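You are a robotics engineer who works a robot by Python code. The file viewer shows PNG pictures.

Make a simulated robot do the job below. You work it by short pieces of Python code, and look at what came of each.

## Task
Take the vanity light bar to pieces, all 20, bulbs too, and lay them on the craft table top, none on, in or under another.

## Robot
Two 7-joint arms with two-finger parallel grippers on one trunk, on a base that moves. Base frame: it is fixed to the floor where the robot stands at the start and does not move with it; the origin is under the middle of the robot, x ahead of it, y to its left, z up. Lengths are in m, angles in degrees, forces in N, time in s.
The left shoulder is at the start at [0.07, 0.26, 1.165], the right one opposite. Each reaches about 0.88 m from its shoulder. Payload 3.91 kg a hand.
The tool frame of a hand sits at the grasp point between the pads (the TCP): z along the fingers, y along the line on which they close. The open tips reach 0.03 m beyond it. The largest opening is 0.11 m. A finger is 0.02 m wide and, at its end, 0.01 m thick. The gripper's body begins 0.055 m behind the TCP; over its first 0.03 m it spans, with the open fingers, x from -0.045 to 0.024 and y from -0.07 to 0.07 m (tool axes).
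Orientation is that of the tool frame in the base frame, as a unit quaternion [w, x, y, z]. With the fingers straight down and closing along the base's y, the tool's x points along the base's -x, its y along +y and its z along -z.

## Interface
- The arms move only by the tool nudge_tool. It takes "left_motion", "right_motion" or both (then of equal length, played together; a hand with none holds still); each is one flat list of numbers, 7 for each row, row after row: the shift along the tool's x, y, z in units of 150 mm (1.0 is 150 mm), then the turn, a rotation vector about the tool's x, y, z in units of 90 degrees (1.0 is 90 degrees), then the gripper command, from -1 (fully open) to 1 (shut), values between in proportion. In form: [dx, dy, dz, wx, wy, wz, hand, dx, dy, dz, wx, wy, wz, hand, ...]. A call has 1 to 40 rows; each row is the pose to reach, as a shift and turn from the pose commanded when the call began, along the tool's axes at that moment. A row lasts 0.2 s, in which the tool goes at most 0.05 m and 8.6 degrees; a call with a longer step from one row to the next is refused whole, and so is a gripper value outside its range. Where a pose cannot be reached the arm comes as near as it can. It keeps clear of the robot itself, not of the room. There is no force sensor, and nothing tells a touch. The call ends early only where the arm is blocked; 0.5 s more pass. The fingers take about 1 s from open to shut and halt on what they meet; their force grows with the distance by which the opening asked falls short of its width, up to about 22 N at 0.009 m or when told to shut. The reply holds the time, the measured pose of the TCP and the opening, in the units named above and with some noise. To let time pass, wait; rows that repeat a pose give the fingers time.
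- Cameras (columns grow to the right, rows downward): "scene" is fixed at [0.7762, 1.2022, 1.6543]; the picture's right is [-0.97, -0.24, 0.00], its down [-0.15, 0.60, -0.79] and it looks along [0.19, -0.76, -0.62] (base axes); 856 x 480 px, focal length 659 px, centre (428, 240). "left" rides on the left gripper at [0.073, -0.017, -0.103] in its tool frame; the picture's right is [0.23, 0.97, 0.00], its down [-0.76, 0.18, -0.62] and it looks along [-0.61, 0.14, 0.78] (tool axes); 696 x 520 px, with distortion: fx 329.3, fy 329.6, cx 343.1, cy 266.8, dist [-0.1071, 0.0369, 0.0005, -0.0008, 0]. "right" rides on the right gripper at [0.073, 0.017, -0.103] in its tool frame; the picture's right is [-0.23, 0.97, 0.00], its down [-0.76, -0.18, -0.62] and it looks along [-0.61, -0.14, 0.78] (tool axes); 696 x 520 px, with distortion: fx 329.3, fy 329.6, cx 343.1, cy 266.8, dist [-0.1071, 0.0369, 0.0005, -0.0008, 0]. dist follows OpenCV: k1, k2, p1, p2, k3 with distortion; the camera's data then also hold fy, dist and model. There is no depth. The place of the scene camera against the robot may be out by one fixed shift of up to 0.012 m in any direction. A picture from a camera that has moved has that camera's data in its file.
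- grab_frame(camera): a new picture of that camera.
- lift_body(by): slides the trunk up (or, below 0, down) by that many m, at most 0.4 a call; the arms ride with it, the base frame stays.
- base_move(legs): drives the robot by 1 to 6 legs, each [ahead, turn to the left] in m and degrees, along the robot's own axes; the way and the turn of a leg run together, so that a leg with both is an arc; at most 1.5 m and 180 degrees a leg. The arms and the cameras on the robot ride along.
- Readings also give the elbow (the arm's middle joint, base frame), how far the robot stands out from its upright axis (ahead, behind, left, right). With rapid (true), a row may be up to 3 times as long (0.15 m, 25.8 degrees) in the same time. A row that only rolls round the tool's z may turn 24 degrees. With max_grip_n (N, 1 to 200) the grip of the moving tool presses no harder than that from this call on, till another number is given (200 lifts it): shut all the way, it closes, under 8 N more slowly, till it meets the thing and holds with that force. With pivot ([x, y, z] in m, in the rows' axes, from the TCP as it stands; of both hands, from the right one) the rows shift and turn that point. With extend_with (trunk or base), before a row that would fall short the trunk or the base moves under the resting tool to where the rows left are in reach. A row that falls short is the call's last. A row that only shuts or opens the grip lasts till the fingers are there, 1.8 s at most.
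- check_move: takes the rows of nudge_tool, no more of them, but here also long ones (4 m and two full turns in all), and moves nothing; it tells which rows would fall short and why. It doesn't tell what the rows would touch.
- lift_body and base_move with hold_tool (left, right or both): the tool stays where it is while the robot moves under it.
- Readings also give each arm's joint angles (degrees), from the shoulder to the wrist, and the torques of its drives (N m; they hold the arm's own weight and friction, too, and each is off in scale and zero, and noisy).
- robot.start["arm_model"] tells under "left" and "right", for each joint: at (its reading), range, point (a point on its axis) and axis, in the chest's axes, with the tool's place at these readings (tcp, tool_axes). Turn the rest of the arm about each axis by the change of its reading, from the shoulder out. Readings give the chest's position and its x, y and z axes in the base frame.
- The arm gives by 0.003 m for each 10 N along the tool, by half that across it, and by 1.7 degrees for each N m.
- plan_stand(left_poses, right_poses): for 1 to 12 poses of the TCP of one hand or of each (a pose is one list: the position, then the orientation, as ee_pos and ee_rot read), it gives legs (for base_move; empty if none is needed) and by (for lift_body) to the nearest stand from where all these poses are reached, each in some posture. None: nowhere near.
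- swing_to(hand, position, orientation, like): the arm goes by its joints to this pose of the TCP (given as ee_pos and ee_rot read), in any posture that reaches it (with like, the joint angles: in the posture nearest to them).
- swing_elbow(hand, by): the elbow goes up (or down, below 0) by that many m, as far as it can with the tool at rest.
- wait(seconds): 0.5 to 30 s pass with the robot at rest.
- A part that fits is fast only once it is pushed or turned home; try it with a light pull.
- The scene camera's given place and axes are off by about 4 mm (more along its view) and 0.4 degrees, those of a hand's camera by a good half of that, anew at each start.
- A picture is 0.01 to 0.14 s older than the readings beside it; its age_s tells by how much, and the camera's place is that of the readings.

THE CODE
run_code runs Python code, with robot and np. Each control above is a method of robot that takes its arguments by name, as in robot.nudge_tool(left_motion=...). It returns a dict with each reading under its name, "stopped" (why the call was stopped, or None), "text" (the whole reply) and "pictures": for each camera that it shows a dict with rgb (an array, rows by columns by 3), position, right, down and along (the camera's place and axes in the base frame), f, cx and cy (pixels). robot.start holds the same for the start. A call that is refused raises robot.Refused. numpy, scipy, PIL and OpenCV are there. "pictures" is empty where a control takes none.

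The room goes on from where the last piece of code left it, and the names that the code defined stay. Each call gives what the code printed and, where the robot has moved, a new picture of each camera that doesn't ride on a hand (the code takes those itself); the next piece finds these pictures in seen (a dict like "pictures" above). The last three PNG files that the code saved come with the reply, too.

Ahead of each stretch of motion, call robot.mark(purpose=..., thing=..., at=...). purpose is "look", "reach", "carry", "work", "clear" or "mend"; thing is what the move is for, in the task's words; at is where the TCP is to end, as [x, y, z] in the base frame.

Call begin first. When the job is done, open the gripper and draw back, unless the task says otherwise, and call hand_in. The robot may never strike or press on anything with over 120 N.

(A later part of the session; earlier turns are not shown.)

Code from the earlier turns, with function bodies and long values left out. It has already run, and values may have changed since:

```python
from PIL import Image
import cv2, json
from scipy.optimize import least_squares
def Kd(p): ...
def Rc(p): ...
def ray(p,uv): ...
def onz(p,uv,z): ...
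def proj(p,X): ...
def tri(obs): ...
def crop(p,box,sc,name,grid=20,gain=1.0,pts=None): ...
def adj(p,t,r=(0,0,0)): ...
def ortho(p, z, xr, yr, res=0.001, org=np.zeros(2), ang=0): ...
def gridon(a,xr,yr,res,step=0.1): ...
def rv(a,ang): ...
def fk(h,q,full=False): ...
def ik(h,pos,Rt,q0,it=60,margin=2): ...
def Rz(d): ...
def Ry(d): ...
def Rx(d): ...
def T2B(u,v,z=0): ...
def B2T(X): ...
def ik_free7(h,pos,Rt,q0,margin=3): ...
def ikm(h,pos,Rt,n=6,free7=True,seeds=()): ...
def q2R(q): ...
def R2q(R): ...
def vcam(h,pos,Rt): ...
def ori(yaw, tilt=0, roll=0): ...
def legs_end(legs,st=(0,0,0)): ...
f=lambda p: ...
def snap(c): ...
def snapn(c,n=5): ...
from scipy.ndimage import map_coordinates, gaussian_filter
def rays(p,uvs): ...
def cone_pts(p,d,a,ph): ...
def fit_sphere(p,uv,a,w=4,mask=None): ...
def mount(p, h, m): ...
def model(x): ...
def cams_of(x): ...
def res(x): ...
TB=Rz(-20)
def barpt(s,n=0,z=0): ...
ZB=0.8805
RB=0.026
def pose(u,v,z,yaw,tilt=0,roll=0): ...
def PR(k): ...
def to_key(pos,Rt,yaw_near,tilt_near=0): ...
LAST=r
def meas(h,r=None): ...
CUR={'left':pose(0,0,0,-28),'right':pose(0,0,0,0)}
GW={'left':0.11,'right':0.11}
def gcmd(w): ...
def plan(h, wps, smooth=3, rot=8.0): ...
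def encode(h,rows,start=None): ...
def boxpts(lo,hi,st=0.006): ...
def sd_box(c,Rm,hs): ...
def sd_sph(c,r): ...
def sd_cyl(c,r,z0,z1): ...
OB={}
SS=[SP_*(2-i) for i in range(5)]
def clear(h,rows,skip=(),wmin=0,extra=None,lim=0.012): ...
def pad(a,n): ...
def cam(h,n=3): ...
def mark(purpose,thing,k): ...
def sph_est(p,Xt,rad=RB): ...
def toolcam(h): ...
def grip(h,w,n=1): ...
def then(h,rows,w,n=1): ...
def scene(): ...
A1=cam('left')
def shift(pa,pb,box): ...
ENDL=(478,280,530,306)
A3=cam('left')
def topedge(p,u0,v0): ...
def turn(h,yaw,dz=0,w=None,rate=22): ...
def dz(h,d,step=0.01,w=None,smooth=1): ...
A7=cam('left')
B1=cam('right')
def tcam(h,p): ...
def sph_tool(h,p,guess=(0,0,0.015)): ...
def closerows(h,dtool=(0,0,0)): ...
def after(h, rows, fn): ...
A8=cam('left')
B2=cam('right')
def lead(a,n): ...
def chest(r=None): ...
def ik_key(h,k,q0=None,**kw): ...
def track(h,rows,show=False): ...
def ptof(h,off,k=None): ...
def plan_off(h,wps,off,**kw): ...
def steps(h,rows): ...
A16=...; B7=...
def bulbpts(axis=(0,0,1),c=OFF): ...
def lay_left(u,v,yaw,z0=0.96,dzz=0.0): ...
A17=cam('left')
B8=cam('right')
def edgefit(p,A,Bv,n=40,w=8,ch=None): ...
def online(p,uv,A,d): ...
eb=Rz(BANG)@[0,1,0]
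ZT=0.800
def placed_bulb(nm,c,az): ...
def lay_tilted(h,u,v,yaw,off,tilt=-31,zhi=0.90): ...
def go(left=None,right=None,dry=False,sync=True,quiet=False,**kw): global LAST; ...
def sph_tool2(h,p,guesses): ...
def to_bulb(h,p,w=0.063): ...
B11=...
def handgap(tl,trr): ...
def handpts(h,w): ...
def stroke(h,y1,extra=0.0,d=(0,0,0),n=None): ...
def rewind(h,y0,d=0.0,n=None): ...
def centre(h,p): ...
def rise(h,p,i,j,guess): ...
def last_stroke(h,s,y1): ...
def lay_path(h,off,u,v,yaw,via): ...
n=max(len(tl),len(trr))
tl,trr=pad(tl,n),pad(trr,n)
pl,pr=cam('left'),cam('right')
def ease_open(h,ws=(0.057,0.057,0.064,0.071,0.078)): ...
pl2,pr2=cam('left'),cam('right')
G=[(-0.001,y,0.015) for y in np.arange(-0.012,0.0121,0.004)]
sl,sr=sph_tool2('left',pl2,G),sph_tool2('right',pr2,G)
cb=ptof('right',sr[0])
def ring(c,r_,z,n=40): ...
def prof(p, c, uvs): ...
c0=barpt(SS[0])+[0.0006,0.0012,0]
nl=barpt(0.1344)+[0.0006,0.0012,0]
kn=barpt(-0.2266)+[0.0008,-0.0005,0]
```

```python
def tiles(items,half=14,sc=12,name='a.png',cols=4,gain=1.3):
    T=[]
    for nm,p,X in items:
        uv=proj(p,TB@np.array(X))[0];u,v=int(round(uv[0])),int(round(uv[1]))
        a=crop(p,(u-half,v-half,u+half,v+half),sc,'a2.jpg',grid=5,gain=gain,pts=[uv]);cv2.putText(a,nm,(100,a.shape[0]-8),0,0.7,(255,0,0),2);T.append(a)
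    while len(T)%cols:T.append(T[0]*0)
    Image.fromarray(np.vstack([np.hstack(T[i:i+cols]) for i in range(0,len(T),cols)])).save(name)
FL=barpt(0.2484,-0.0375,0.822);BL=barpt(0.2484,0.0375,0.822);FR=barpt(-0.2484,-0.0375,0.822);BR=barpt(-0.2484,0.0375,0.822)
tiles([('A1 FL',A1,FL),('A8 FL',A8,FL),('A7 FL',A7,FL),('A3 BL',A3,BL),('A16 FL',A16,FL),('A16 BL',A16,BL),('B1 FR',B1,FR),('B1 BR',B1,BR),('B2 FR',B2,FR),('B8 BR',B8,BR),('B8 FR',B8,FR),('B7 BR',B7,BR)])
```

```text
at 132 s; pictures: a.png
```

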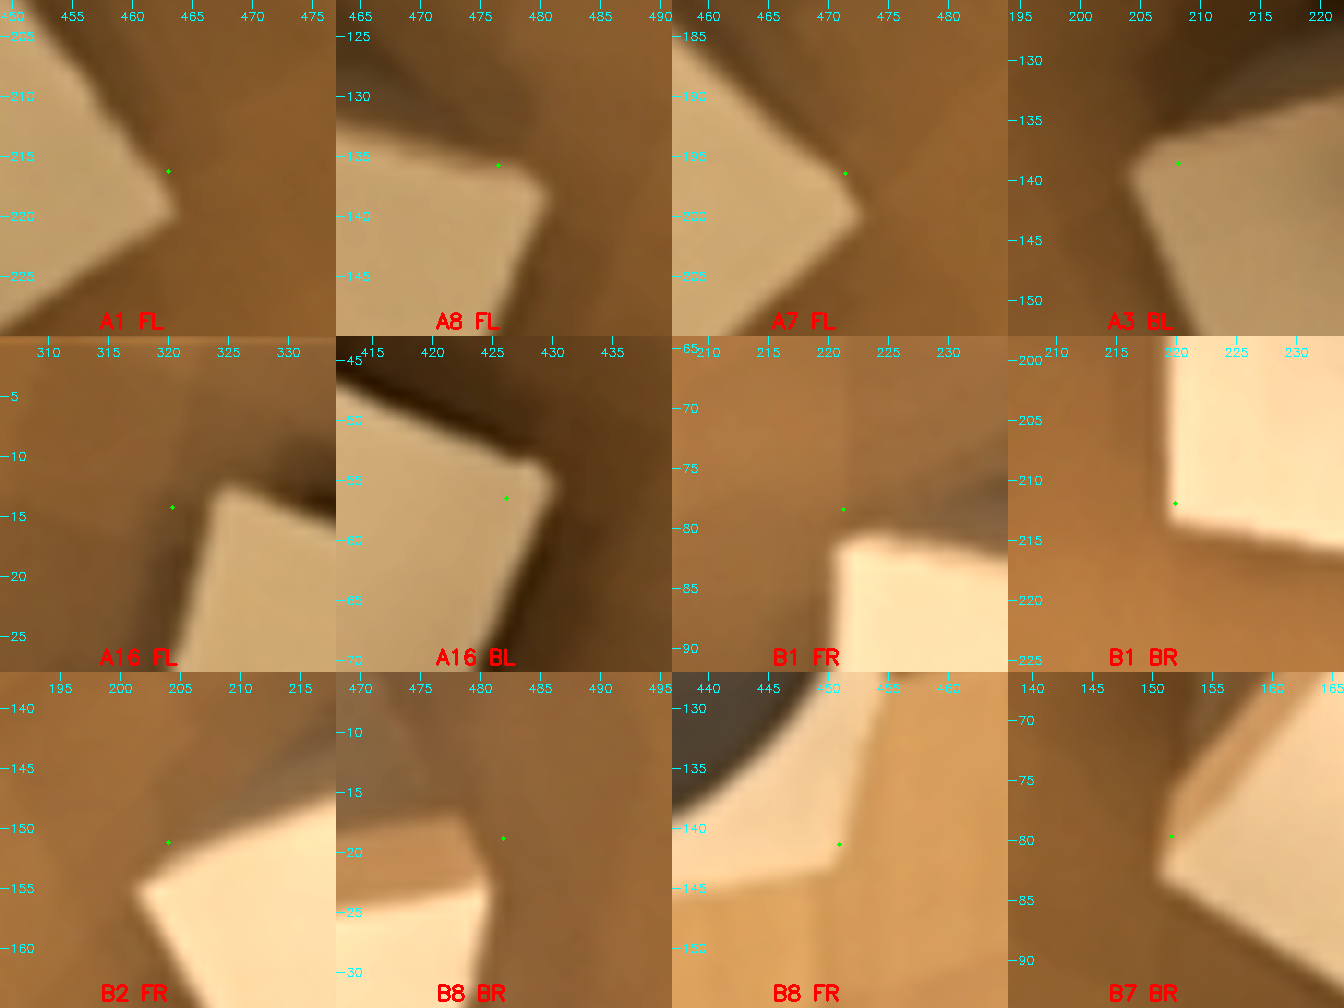

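```python
for nm,o in dict(FL=[(A1,(463.8,219.8)),(A8,(480.8,137.8)),(A7,(473,200.2)),(A16,(324,12.3))],BL=[(A3,(203.8,139)),(A16,(430.4,54.8))],FR=[(B1,(220.5,81.3)),(B2,(201,155)),(B8,(450.5,143.3))],BR=[(B1,(219.4,213.6)),(B8,(481,23)),(B7,(150.5,83.3))],BRb=[(B8,(478.5,16.8)),(B7,(151.5,76.5))]).items():
    X,e=tri(o);print(nm,B2T(X),e)
print(B2T(tri([(B8,(481,23)),(B7,(150.5,83.3))])[0]))
```

```text
FL [0.6591 0.5794 0.8228] [0.0002, 0.0007, 0.0002, 0.001]
BL [0.733  0.5651 0.8246] [0.0005, 0.0005]
FR [0.5677 0.089  0.8246] [0.0003, 0.0013, 0.001]
BR [0.6406 0.0757 0.824 ] [0.0001, 0.0006, 0.0005]
BRb [0.6406 0.0756 0.8201] [0.0005, 0.0005]
[0.6406 0.0757 0.8239]
at 132 s; pictures: none, as the robot has not moved
```

```python
BC=np.array([0.6501,0.3272,0]);BANG=-10.6;ZC=0.824
OB['bar']=sd_box(barpt(0,0,0.812),Rz(BANG),[0.0375,0.249,0.012])
for i in range(5):
    OB['collar%d'%i]=sd_cyl(barpt(SS[i]),0.0245,ZC,0.8445); OB['socket%d'%i]=sd_cyl(barpt(SS[i]),0.0135,0.81,0.8455)
OB['bulb2']=sd_sph(barpt(0,0,ZB),RB)
OB['nutL']=sd_cyl(barpt(0.1344),0.0075,ZC,0.838);OB['nutR']=sd_cyl(barpt(-0.1344),0.0075,ZC,0.838);OB['knob']=sd_cyl(barpt(-0.2275),0.012,ZC,0.84)
def retreat_tilted(h):
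    k1=CUR[h].copy();k1[2]+=0.06;k1[0]-=0.012; return (k1,None,0.018)
b2=barpt(0)
tl=plan('left',[retreat_tilted('left'),(pose(0.69,0.41,0.975,-245,-5),0.07,0.04,14),(pose(b2[0],b2[1],0.955,-362,0),0.066,0.035,20),(pose(b2[0],b2[1],0.895,-362,0),0.066,0.014)],smooth=2)
c4=barpt(SS[4])
trr=plan('right',[retreat_tilted('right'),(pose(0.66,0.135,0.935,-235,-5),0.066,0.035,12),(pose(c4[0],c4[1],0.905,-280.6,0),0.062,0.025,12),(pose(c4[0],c4[1],0.8557,-280.6,0),0.062,0.011)],smooth=2)
for h,t in (('left',tl),('right',trr)): print(len(t),steps(h,t),clear(h,t,lim=0.012),track(h,t))
print(handgap(tl,trr))
mark('reach','bulb 3 and collar 5',tl[-1])
if go(tl,trr,dry=True) and handgap(tl,trr)>0.012:
    go(tl,trr,rapid=True)
    pl,pr=cam('left'),cam('right');print(sph_tool('left',pl))
    Image.fromarray(np.hstack([pl['rgb'],pr['rgb']])).save('a.png')
```

```text
21 (np.float64(0.027), np.float64(19.0)) {'table': (0.0101, 0), 'bulb2': (0.0071, 19), 'P_bulb1': (0.0116, 0)} (array([ 116.,  -14., -131.,   97.,  -40.,   21., -161.]), np.float64(0.0002))
19 (np.float64(0.018), np.float64(11.7)) {'table': (0.0111, 0), 'bar': (0.0017, 18), 'collar4': (0.0066, 18)} (array([  99.,   31., -116.,  123.,  -68.,   -4.,  100.]), np.float64(0.0002))
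0.06
21 rows; every row is in reach
left t=136.2 at [   0.6498    0.3261    0.8942 -362.0132   -0.1343    0.0906] err mm [-0.3 -1.1 -0.8] deg [-0.01 -0.13  0.09] w 0.0661 q [115.4, -13.9, -129.5, 96.1, -42.3, 20.4, -162.0]
right t=136.2 at [   0.6178    0.152     0.8553 -280.6665    0.0996   -0.0567] err mm [ 0.6  0.5 -0.4] deg [-0.07  0.1  -0.06] w 0.0628 q [101.3, 29.7, -119.2, 122.7, -64.8, -4.0, 99.9]
(array([0.0008, 0.0012, 0.0143]), 0.11, 79)
at 136 s; pictures: scene, a.png
```

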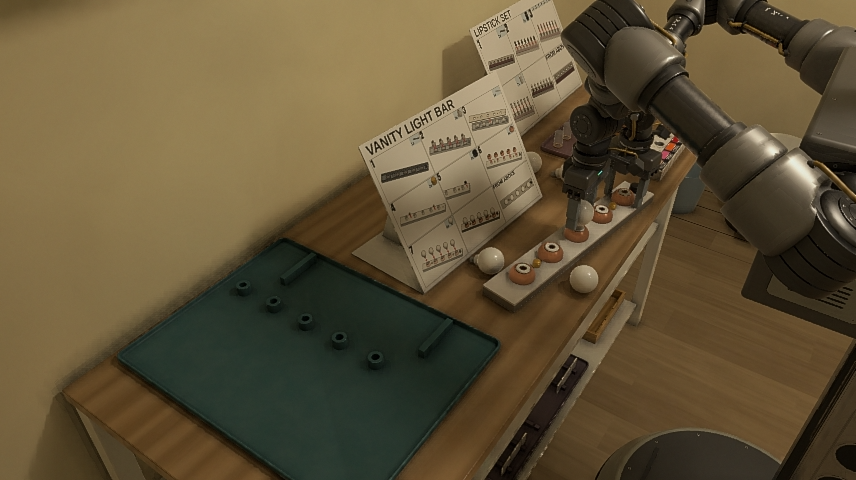

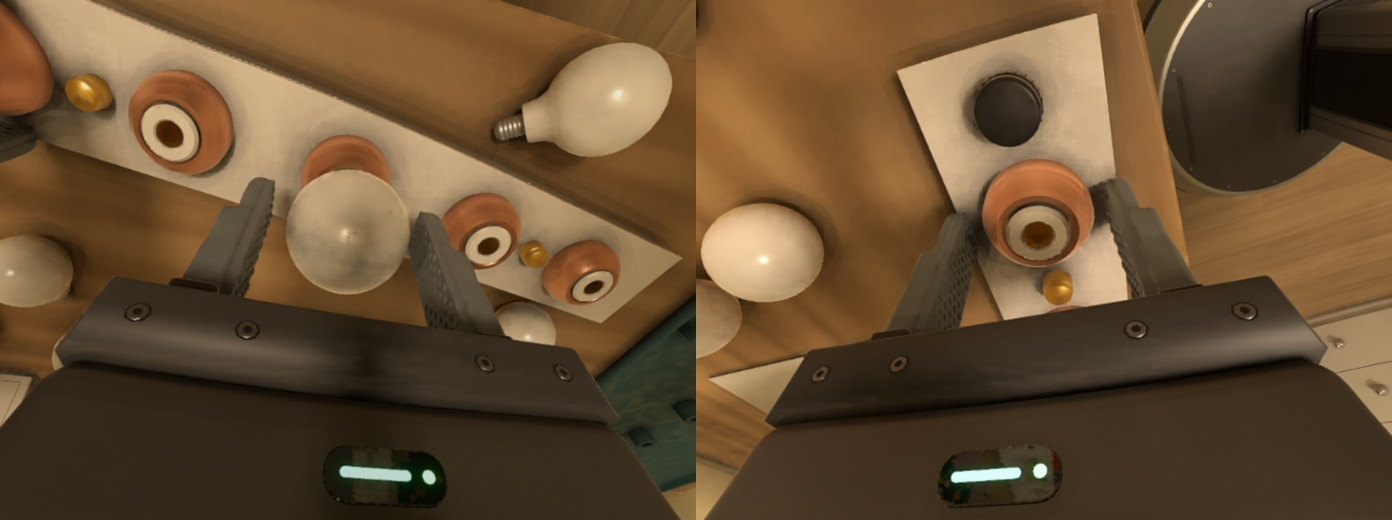

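```python
def fit_circle(c,X0,r_,w=6,sign=0,free_r=False,arc=None,normal=(0,0,1),ch=None):
    # circle in the plane z=const of the camera's frame of reference; returns centre, radius, residual, count
    X=np.array(X0,float);ph=np.linspace(0,2*np.pi,72,endpoint=False) if arc is None else np.radians(np.linspace(*arc,50))
    im=gaussian_filter(c['rgb'].astype(float),(0.6,0.6,0))
    for it in range(3):
        D=np.c_[np.cos(ph),np.sin(ph),0*ph];u0=proj(c,X+r_*D);n=proj(c,X+r_*1.05*D)-u0;n/=np.linalg.norm(n,axis=1)[:,None]
        s=np.arange(-w,w+.01,0.2);Q=u0[:,None]+s[None,:,None]*n[:,None]
        I=np.stack([map_coordinates(im[...,k],[Q[...,1],Q[...,0]],order=3,mode='nearest') for k in range(3)],-1);dI=np.gradient(I,axis=1)
        G=np.linalg.norm(dI,axis=2) if sign==0 else sign*(dI.sum(2) if ch is None else dI@np.array(ch,float))
        k=G.argmax(1);st=G.max(1);E=Q[np.arange(len(ph)),k];ok=(st>0.3*np.percentile(st,80))&(k>0)&(k<len(s)-1)
        V=rays(c,E[ok]);o=np.array(c['position']);W=o+V*((X[2]-o[2])/V[:,2])[:,None]
        f=lambda x:(np.linalg.norm(W[:,:2]-x[:2],axis=1)-(x[2] if free_r else r_))*1000
        so=least_squares(f,[X[0],X[1],r_],loss='cauchy',f_scale=0.2,x_scale=0.001);X[:2]=so.x[:2]
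        if free_r:r_=so.x[2]
        w=max(2,w*0.6)
    return X,round(float(r_),4),round(float(np.median(abs(so.fun))),2),int(ok.sum())
tc=tcam('right',pr);zt=CUR['right'][2]
f1=fit_circle(tc,(0,0,zt-0.8445),0.0128,sign=-1,free_r=True,ch=(0,0,1));f2=fit_circle(tc,(0,0,zt-0.826),0.0243,sign=1,ch=(0,0,1),arc=(-80,80),free_r=True);f3=fit_circle(tc,(0.0487,0,zt-0.839),0.0112,sign=1,free_r=True)
print(f1,f2,f3)
crop(pr,(260,60,420,310),4,'a.png',gain=1.3,pts=np.vstack([proj(tc,ring(f[0],f[1],f[0][2],24)) for f in (f1,f2,f3)]))
```

```text
(array([0.0024, 0.0003, 0.0111]), 0.0133, 0.08, 65) (array([-0.0035, -0.0013,  0.0296]), 0.027, 0.17, 39) (array([0.0497, 0.0006, 0.0166]), 0.0116, 0.04, 61)
at 136 s; pictures: a.png
```

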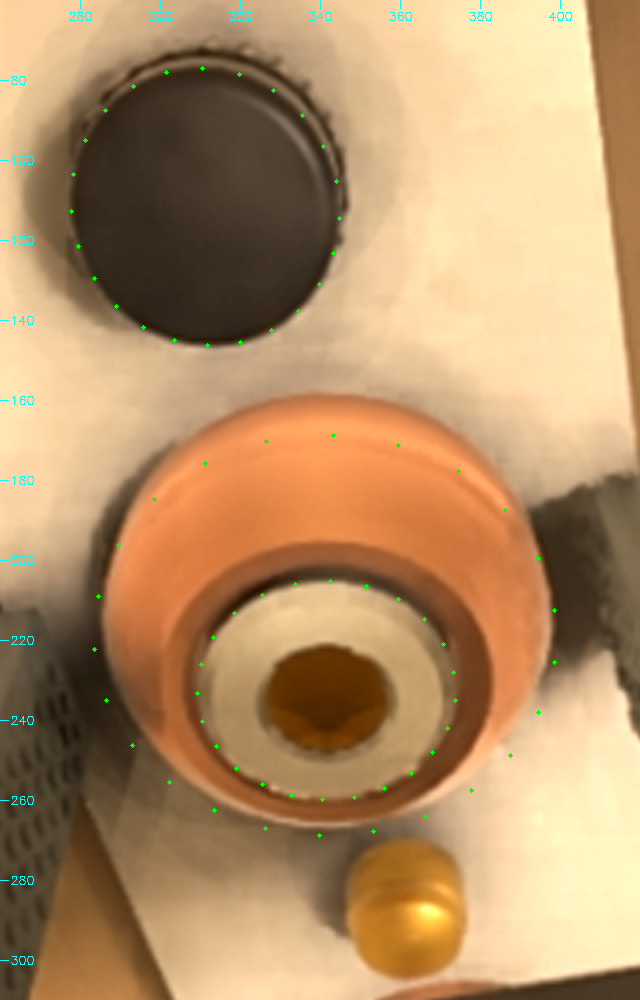

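```python
def close_at(h,d=(0,0,0)):
    k=CUR[h].copy();k[:3]+=ori(*k[3:6])@np.array(d,float); return np.array([np.r_[k,GW[h]],np.r_[k,0.0]])
mark('work','bulb 3 and collar 5',CUR['left'])
tl=stroke('left',-37,d=centre('left',pl),n=15);TL=325
trr=close_at('right',(0.0012,0.0008,0));trr=np.vstack([trr,trr[-1:]]);trr=after('right',trr,lambda:dz('right',0.005,step=0.002))
print(handgap(tl,trr))
pr0=pr;SC0=scene()
go(tl,trr,rapid=True,sync=False,max_grip_n=12)
pl,pr=cam('left'),cam('right');SC=scene()
print(sph_est(pl,barpt(0,0,ZB+0.0023)),shift(SC0,SC,ENDL))
tc=tcam('right',pr);zt=CUR['right'][2]
print(fit_circle(tc,(0,0,zt-0.8445),0.0133,sign=-1,ch=(0,0,1),arc=(100,260)),fit_circle(tc,(0.0487,0,zt-0.839),0.0116,sign=1,free_r=True))
Image.fromarray(np.hstack([crop(p,(200,0,480,320),2.6,'a2.jpg',gain=1.3) for p in (pr0,pr)])).save('a.png')
```

```text
0.029
left t=141.6 at [  0.6507   0.327    0.8968 -37.3853  -0.2106   0.1461] err mm [ 1.2 -0.9 -0.2] deg [-0.39 -0.16  0.11] w 0.051 q [100.3, -6.6, -105.8, 91.9, -73.0, 9.9, 151.6]
right t=141.6 at [   0.6164    0.1518    0.8597 -280.6666    0.0567    0.0996] err mm [-0.   1.2 -0.9] deg [-0.04  0.02  0.12] w 0.0493 q [102.3, 30.1, -118.7, 123.6, -65.3, -3.0, 100.5]
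(array([0.6491, 0.3262, 0.8829]), array([0.6492, 0.3262, 0.8828]), 0.15, 58) (array([ 0.06, -0.03], dtype=float32), 0.998)
(array([ 0.0023, -0.0004,  0.0161]), 0.0133, 0.2, 44) (array([ 0.0485, -0.0004,  0.0216]), 0.0116, 0.04, 59)
at 142 s; pictures: scene, a.png
```

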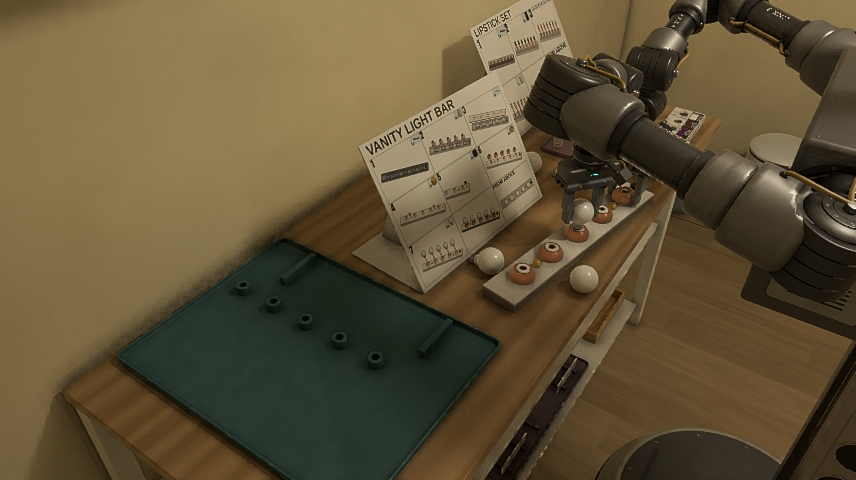

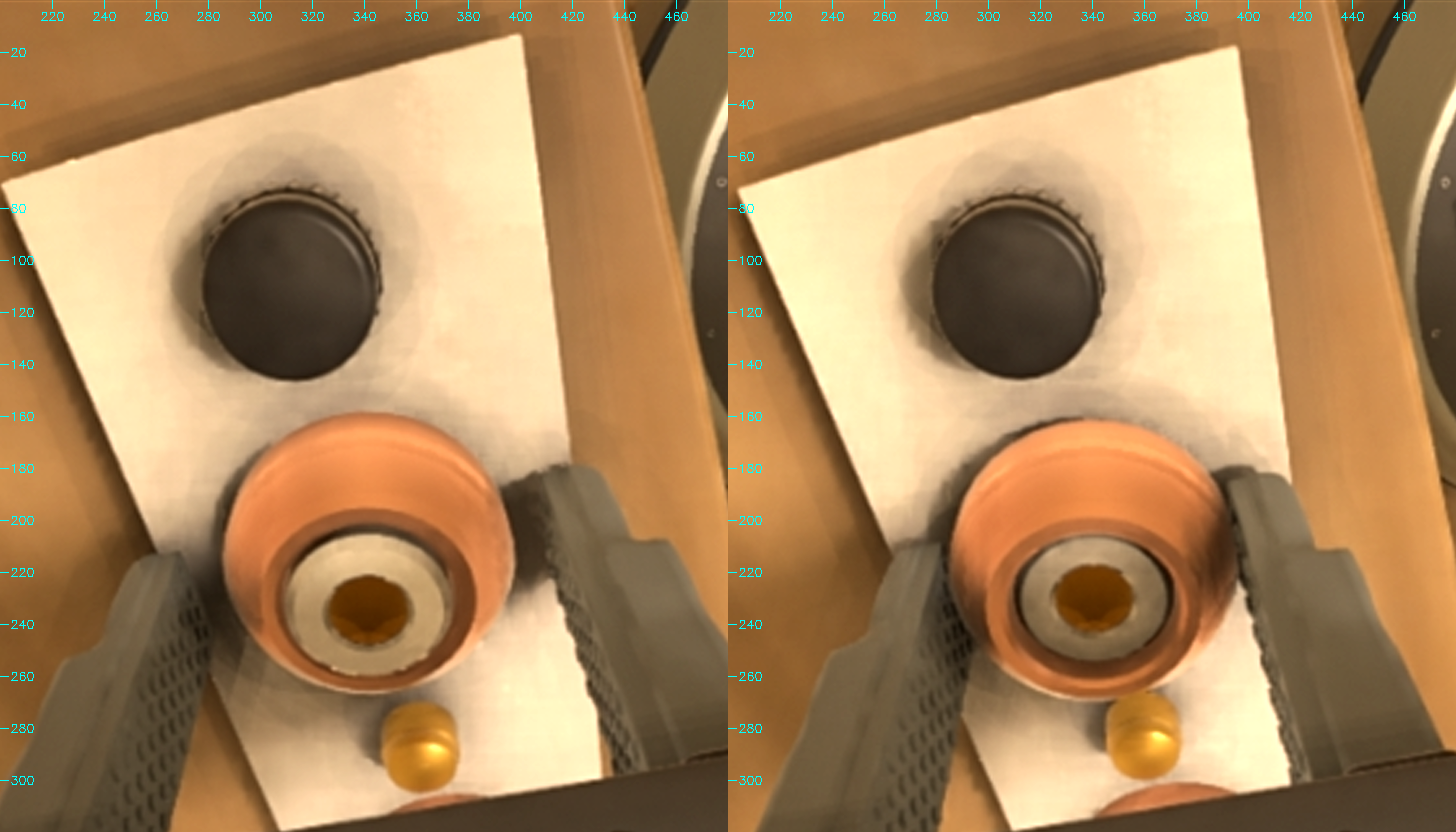

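```python
def cylpts(r_,z0,z1,c=(0,0)): return np.vstack([ring(c,r_,z,20) for z in np.linspace(z0,z1,4)])
def carry(h,u,v,yaw,zset,zup,zvia=None,slow=0.004,rot=12,up=0.012):
    k=CUR[h]; zvia=zvia or zup+0.008
    mid=pose((k[0]+u)/2,(k[1]+v)/2,zvia,(k[3]+yaw)/2)
    t=plan(h,[(pose(k[0],k[1],zup,k[3]),None,up),(mid,None,0.03,rot),(pose(u,v,zup-0.004,yaw),None,0.03,rot),(pose(u,v,zset+0.007,yaw),None,0.016),(pose(u,v,zset,yaw),None,slow)],smooth=2)
    return np.vstack([t,t[-1:]])
COL=cylpts(0.0247,0.0316,0.023)
del OB['collar4']
trr=carry('right',0.690,0.128,-192,0.8314,0.890)
print(steps('right',trr),clear('right',trr,wmin=0.05,extra=COL,skip=['socket4']),clear('right',trr[3:],wmin=0.05,extra=COL))
trr=then('right',trr,0.06)
tl=rewind('left',-365,n=15)
print(len(tl),len(trr),handgap(tl,trr),track('right',trr))
mark('carry','collar 5',trr[-1])
if go(tl,trr,dry=True) and handgap(tl,trr)>0.012:
    go(tl,trr,rapid=True,sync=False)
    pl,pr=cam('left'),cam('right');print(sph_tool('left',pl))
    Image.fromarray(np.hstack([pl['rgb'],pr['rgb']])).save('a.png')
```

```text
(np.float64(0.015), np.float64(11.7)) {'table': (-0.0002, 16), 'bar': (0.0065, 0), 'knob': (0.011, 0)} {'table': (-0.0002, 13), 'socket4': (0.0087, 0), 'knob': (0.0117, 0)}
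18 19 0.034 (array([ 102.,   28., -126.,  106.,  -58.,    2.,   -4.]), np.float64(0.0002))
19 rows; every row is in reach
left t=145.6 at [   0.6505    0.3271    0.8965 -365.2937   -0.        0.    ] err mm [ 1.  -0.8 -0.5] deg [-0.29  0.05 -0.03] w 0.0631 q [113.8, -12.6, -126.9, 96.2, -45.9, 19.0, -166.4]
right t=145.6 at [   0.6904    0.1299    0.8308 -192.0482    0.1102    0.0316] err mm [ 0.4  1.9 -0.6] deg [-0.05  0.11  0.03] w 0.0605 q [101.0, 28.1, -125.8, 105.0, -58.0, 2.0, -3.9]
(array([0.0005, 0.0004, 0.0139]), 0.14, 71)
at 146 s; pictures: scene, a.png
```

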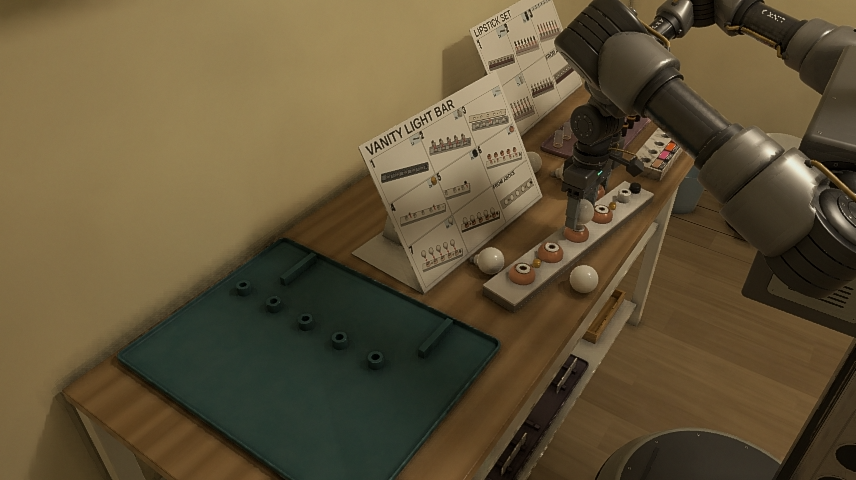

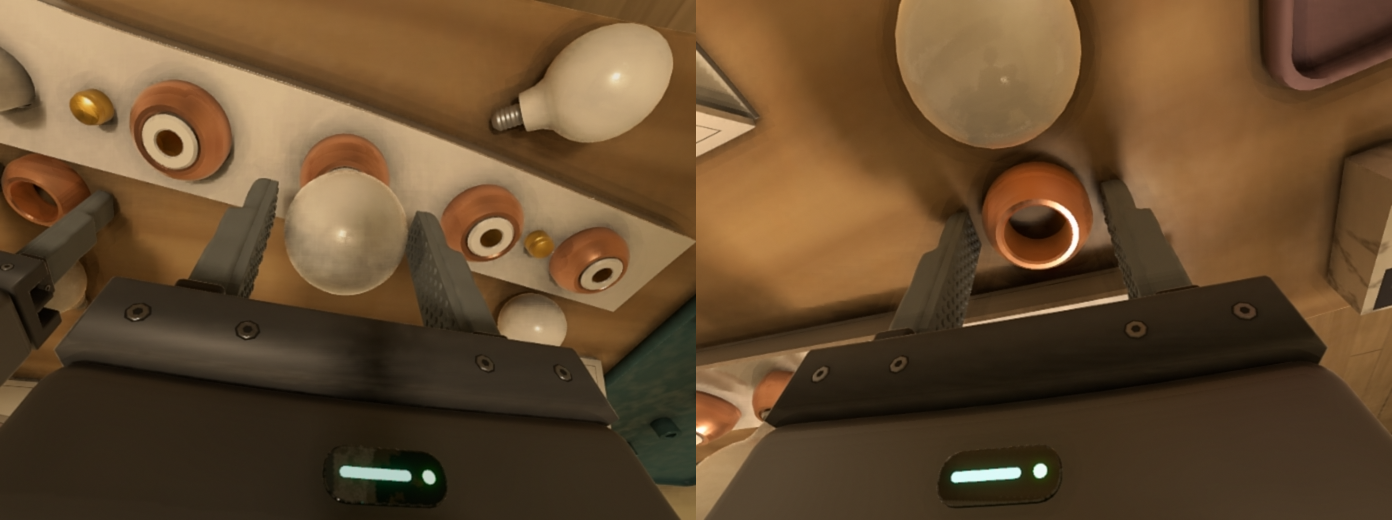

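```python
OB['P_collar4']=sd_cyl([0.690,0.128],0.0248,ZT,ZT+0.0205)
def reach(h,u,v,yaw,z,w,zup=0.885,wvia=None,rot=12,zvia=None,last=0.011):
    k=CUR[h]; zvia=zvia or zup+0.012
    mid=pose((k[0]+u)/2,(k[1]+v)/2,zvia,(k[3]+yaw)/2)
    return plan(h,[(pose(k[0],k[1],zup-0.015,k[3]),None,0.018),(mid,wvia,0.03,rot),(pose(u,v,zup,yaw),w,0.03,rot),(pose(u,v,z,yaw),w,last)],smooth=2)
trr=reach('right',0.6075,0.1029,-280.6,0.8560,0.04,zup=0.888)
tl=stroke('left',-37,n=15);TL+=328
trr=np.vstack([grip('right',GW['right']),trr])
print(len(tl),len(trr),steps('right',trr),clear('right',trr),handgap(tl,trr),track('right',trr))
mark('reach','knob',trr[-1])
if go(tl,trr,dry=True) and handgap(tl,trr)>0.012:
    go(tl,trr,rapid=True,sync=False,max_grip_n=12)
    pl,pr=cam('left'),cam('right');print(sph_est(pl,barpt(0,0,ZB+0.0046)))
    tc=tcam('right',pr);fk_=fit_circle(tc,(0,0,CUR['right'][2]-0.839),0.0116,sign=1,arc=(70,290));print(fk_)
    crop(pr,(230,120,460,320),4,'a.png',gain=1.3,pts=proj(tc,ring(fk_[0],fk_[1],fk_[0][2],24)))
```

```text
18 16 (np.float64(0.016), np.float64(11.6)) {'table': (0.0014, 0), 'bar': (0.002, 15), 'knob': (0.0074, 13), 'P_collar4': (0.0053, 2)} 0.031 (array([ 102.,   38., -121.,  125.,  -65.,   -5.,   94.]), np.float64(0.0002))
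18 rows; every row is in reach
left t=150.6 at [  0.6491   0.3275   0.9003 -36.9737  -0.21     0.1468] err mm [-0.3 -0.4  1. ] deg [ 0.03 -0.16  0.12] w 0.0508 q [101.7, -6.8, -107.8, 92.5, -70.5, 10.9, 152.7]
right t=150.6 at [   0.608     0.1031    0.8566 -280.1551   -0.015    -0.2557] err mm [0.5 0.2 0.6] deg [ 0.44 -0.02 -0.26] w 0.0401 q [102.6, 37.7, -121.4, 125.7, -65.0, -5.3, 94.0]
(array([0.651 , 0.3271, 0.8857]), array([0.6514, 0.3269, 0.8851]), 0.13, 54)
(array([0.0004, 0.0002, 0.017 ]), 0.0116, 0.06, 45)
at 151 s; pictures: scene, a.png
```

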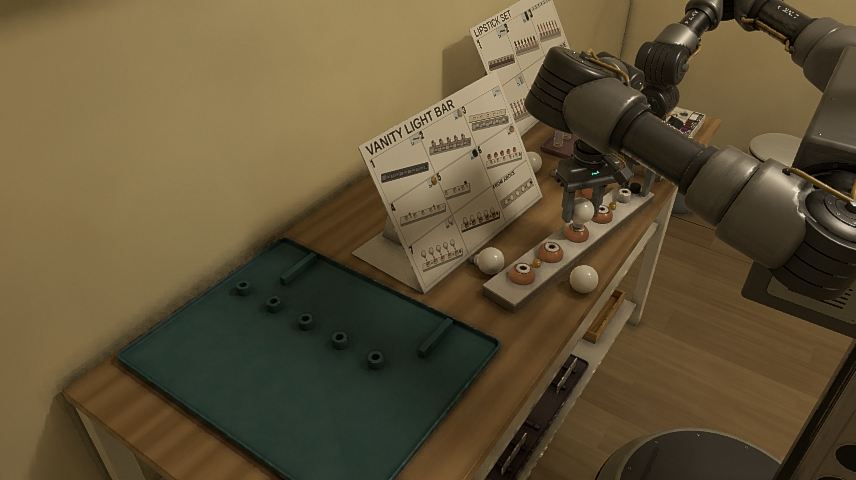

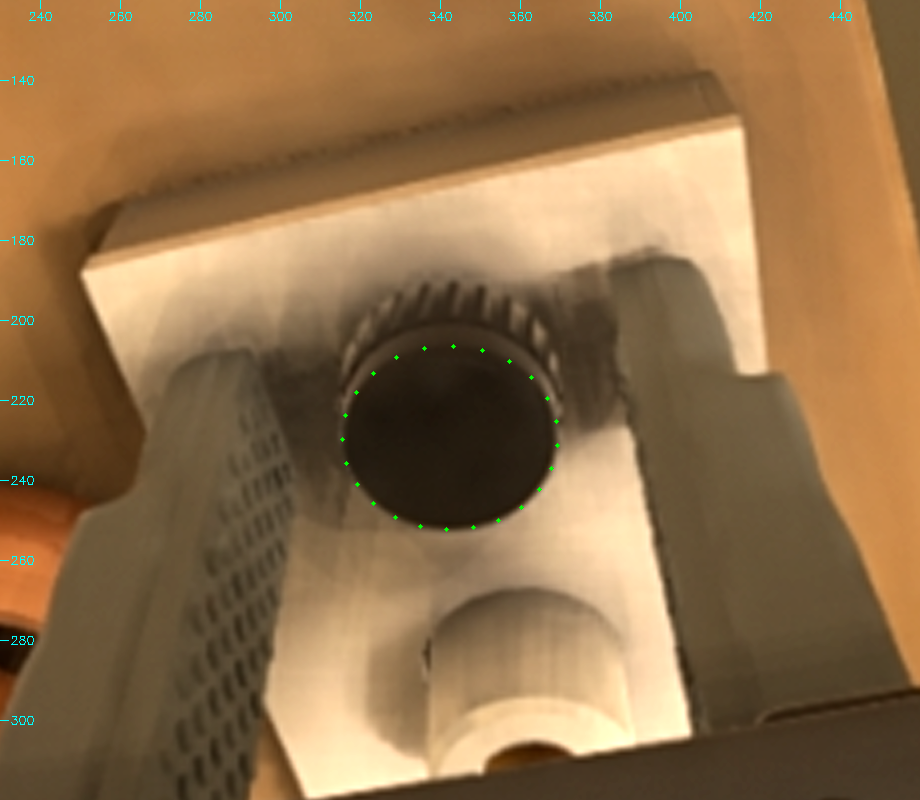

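```python
mark('work','knob',CUR['right'])
trr=close_at('right',(0,0.0007,0));trr=after('right',trr,lambda:dz('right',0.005,step=0.002))
pr0,pl0=pr,pl;tq0=LAST['right_joint torques']
go(None,trr,sync=False,max_grip_n=16)
pl,pr=cam('left'),cam('right');print(tq0,LAST['right_joint torques'])
tc=tcam('right',pr);print(fit_circle(tc,(0,0,0.017),0.0116,sign=1,arc=(70,290)))
Image.fromarray(np.hstack([crop(p,(230,120,460,320),3.2,'a2.jpg',gain=1.3) for p in (pr0,pr)])).save('a.png')
Image.fromarray(np.hstack([crop(p,(0,100,230,300),3.2,'a2.jpg',gain=1.3) for p in (pl0,pl)])).save('b.png')
```

```text
right t=152.8 at [   0.6078    0.1035    0.8599 -280.7659    0.1427   -0.213 ] err mm [ 1.   0.5 -1.1] deg [-0.17  0.14 -0.21] w 0.0243 q [103.2, 37.9, -121.0, 126.2, -65.3, -4.7, 94.8]
[18.08, 0.0, 4.16, 1.91, -0.37, 0.29, 0.01] [18.84, -0.14, 4.17, 2.44, -0.57, 0.36, 0.07]
(array([ 0.0011, -0.0003,  0.017 ]), 0.0116, 0.07, 50)
at 153 s; pictures: scene, a.png, b.png
```

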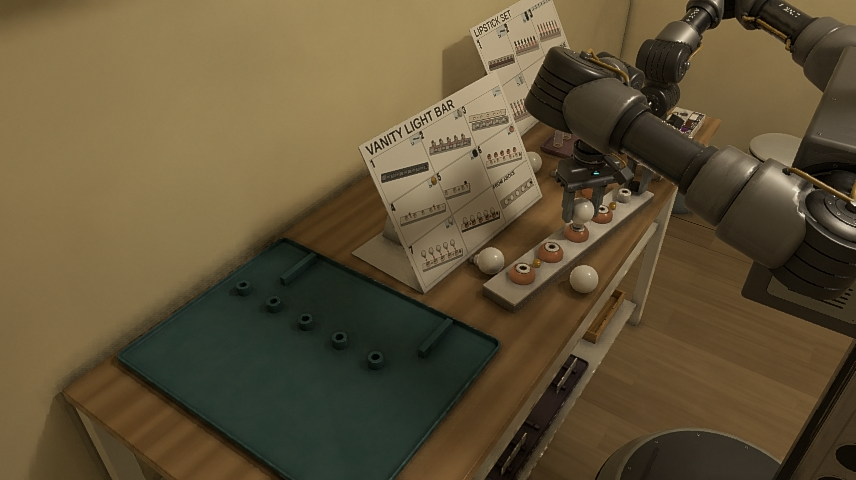

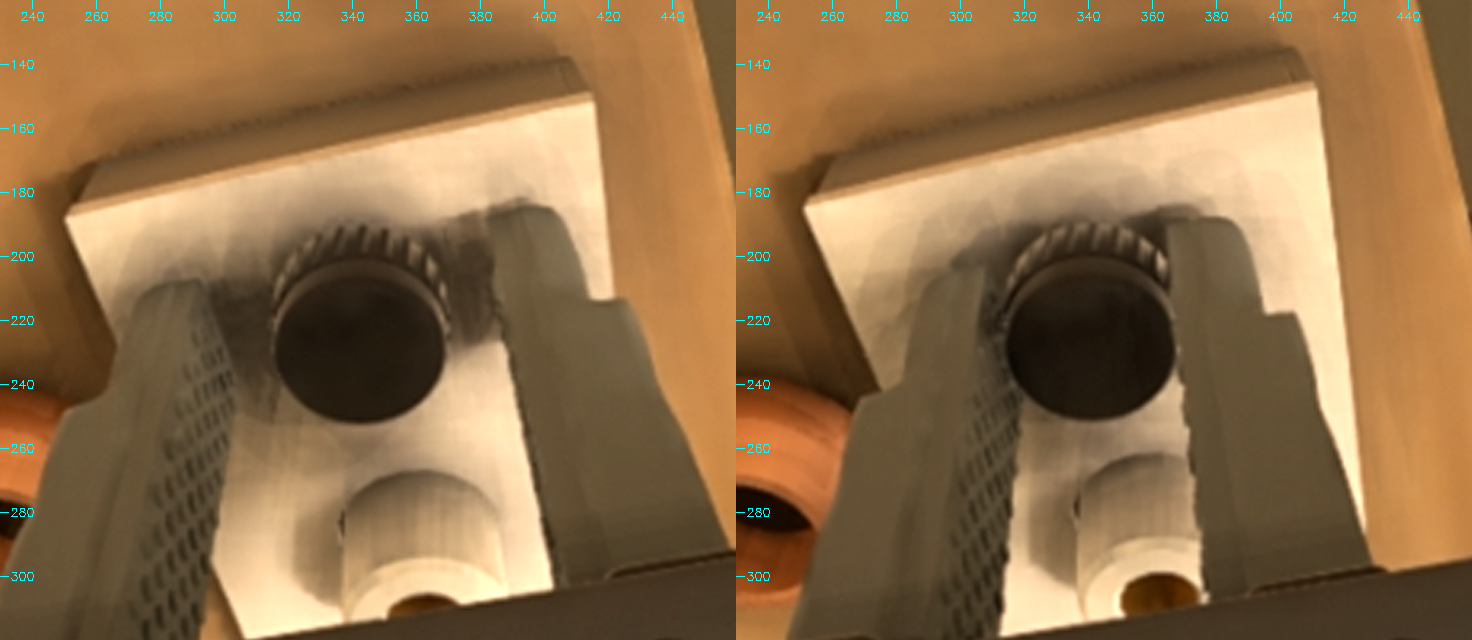

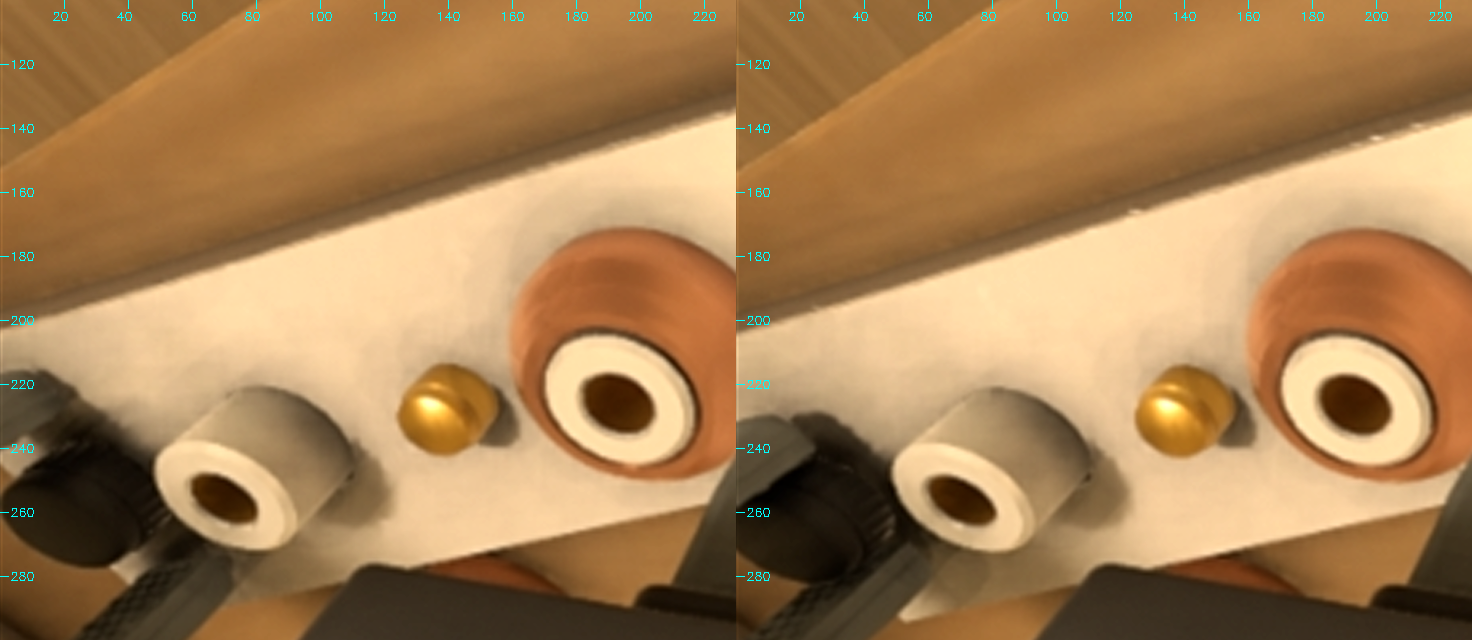

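```python
del OB['knob'];OB['shaft']=sd_cyl(barpt(-0.2275),0.004,ZC,0.838)
KN=cylpts(0.0125,0.0315,0.017)
trr=carry('right',0.596,0.042,-275,0.8312,0.882,up=0.007,zvia=0.885)
print(steps('right',trr),clear('right',trr,wmin=0.036,extra=KN,skip=['shaft']),clear('right',trr[4:],wmin=0.036,extra=KN))
trr=then('right',trr,0.036)
tl=rewind('left',-365,n=15)
trr=np.vstack([grip('right',0.0),trr])
print(len(tl),len(trr),handgap(tl,trr),track('right',trr))
mark('carry','knob',trr[-1])
if go(tl,trr,dry=True) and handgap(tl,trr)>0.012:
    go(tl,trr,rapid=True,sync=False)
    pl,pr=cam('left'),cam('right');print(sph_tool('left',pl),sph_est(pl,barpt(0,0,ZB+0.0046)))
    Image.fromarray(np.hstack([pl['rgb'],pr['rgb']])).save('a.png')
```

```text
(np.float64(0.025), np.float64(2.2)) {'table': (-0.0003, 11), 'bar': (0.0063, 0)} {'table': (-0.0003, 7), 'shaft': (0.0025, 0)}
18 15 0.108 (array([ 101.,   48., -125.,  125.,  -64.,   -9.,   78.]), np.float64(0.0001))
18 rows; every row is in reach
left t=157.1 at [   0.6489    0.3265    0.8991 -364.9577   -0.2734    0.1743] err mm [-0.6 -1.3 -0.2] deg [ 0.04 -0.23  0.14] w 0.063 q [115.9, -13.5, -128.8, 96.6, -42.9, 20.7, -164.9]
right t=157.1 at [   0.5959    0.0432    0.8307 -274.6534   -0.0346    0.1583] err mm [-0.1  1.2 -0.5] deg [ 0.35 -0.03  0.16] w 0.036 q [100.9, 47.5, -124.7, 124.8, -63.6, -8.6, 77.4]
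(array([0.0001, 0.0001, 0.014 ]), 0.12, 60) (array([0.6494, 0.3281, 0.8856]), array([0.6497, 0.3281, 0.8851]), 0.14, 62)
at 157 s; pictures: scene, a.png
```

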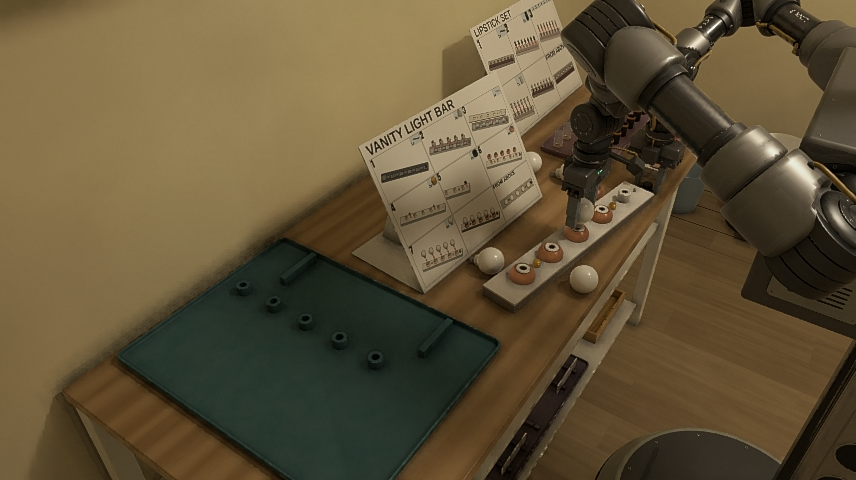

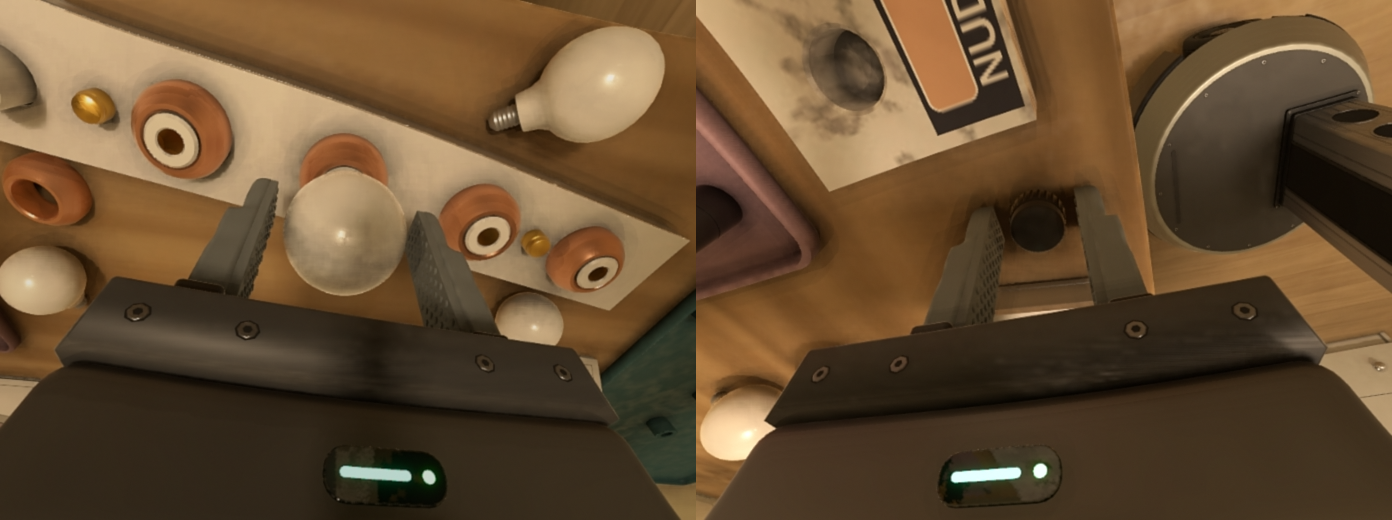

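```python
OB['P_knob']=sd_cyl([0.596,0.042],0.0125,ZT,ZT+0.016)
k=CUR['right']
trr=plan('right',[(pose(k[0],k[1],0.875,k[3]),None,0.016),(pose(0.61,0.105,0.91,-280.6),0.045,0.02)],smooth=2);trr=np.vstack([grip('right',GW['right']),trr])
tl=stroke('left',-37,n=15);TL+=328
print(clear('right',trr),handgap(tl,trr))
mark('work','bulb 3',CUR['left'])
go(tl,trr,rapid=True,sync='right',max_grip_n=12)
pl,pr=cam('left'),cam('right');print(sph_est(pl,barpt(0,0,ZB+0.007)),TL)
sl=sph_tool('left',pl)[0];OL=np.array([0.0003,0,sl[2]]);cl=ptof('left',sl*[0,0,1]);OB['bulb2']=sd_sph(barpt(0,0,ZB+0.007),RB)
for y0 in (-165,-175):
    tl=np.array([np.r_[CUR['left'],0.067]]);tl=after('left',tl,lambda:plan_off('left',[(pose(*cl,-100,8),None,0.02,18),(pose(*cl,y0,33),None,0.02,11)],OL,smooth=2))
    tl2=after('left',tl,lambda:plan_off('left',[(pose(*cl,y0+130,33),0,0.02,8)],OL,smooth=2))
    print(y0,track('left',tl),track('left',tl2),clear('left',tl2,skip=['bulb2'],wmin=0.051,lim=.02));go(tl2,dry=True)
```

```text
{'table': (0.0012, 0), 'P_knob': (0.0056, 0)} 0.105
left t=161.8 at [  0.649    0.3283   0.9009 -37.1292  -0.2103   0.1465] err mm [-0.5  0.4 -0.7] deg [-0.13 -0.16  0.11] w 0.0511 q [102.7, -7.0, -108.9, 93.0, -69.1, 11.7, 153.2]
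right t=161.8 at [   0.6103    0.1044    0.9083 -280.2552    0.2283    0.3975] err mm [ 0.3 -0.6 -1.7] deg [0.34 0.23 0.4 ] w 0.0443 q [110.0, 38.5, -119.0, 128.3, -67.6, 2.7, 96.4]
(array([0.6494, 0.3269, 0.8872]), array([0.6492, 0.327 , 0.8875]), 0.15, 53) 981
-165 (array([ 105.,   -8., -129.,   75.,  -42.,   56.,   19.]), np.float64(0.0001)) (array([  95.,    2., -104.,  120.,  -70.,  -35.,  170.]), np.float64(0.0001)) {}
32 rows; every row is in reach
-175 (array([ 106.,  -14., -135.,   71.,  -41.,   62.,    9.]), np.float64(0.0001)) (array([  96.,    7., -106.,  120.,  -59.,  -33.,  153.]), np.float64(0.0001)) {}
33 rows; every row is in reach
at 162 s; pictures: scene
```

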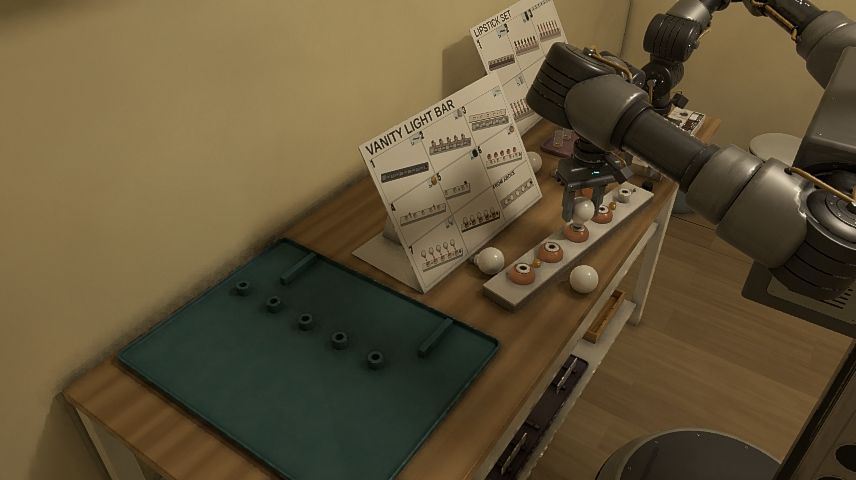

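```python
go(tl,rapid=True,sync=False)
pl=cam('left');sl=sph_tool('left',pl);print(sl)
tl,OL=last_stroke('left',sl,-45)
go(tl,sync=False,max_grip_n=12)
pl0=cam('left');pr0=cam('right')
go(dz('left',0.006,step=0.002),sync=False)
pl=cam('left');pr=cam('right')
Image.fromarray(np.hstack([crop(p,(230,50,470,230),3,'a2.jpg',gain=1.4,grid=20) for p in (pl0,pl)])).save('a.png')
Image.fromarray(pr['rgb']).save('b.png')
```

```text
left t=165.5 at [   0.656     0.3287    0.8995 -174.8968   32.952    -0.2681] err mm [-0.6  0.2 -0.1] deg [ 0.1  -0.05 -0.27] w 0.067 q [105.8, -14.0, -135.1, 70.2, -41.3, 62.4, 9.1]
(array([0.0005, 0.0009, 0.0144]), 0.12, 66)
left t=170.7 at [  0.645    0.3325   0.9014 -45.2032  32.8675  -0.0788] err mm [ 0.9  0.2 -0.1] deg [-0.2  -0.13 -0.08] w 0.0508 q [97.7, 6.0, -107.1, 120.0, -58.2, -31.4, 153.7]
left t=172.0 at [  0.645    0.3328   0.9084 -45.2032  32.8675  -0.0788] err mm [0.9 0.4 0.9] deg [-0.2  -0.13 -0.08] w 0.0508 q [98.5, 6.3, -106.5, 120.3, -58.6, -30.5, 154.0]
at 172 s; pictures: scene, a.png, b.png
```

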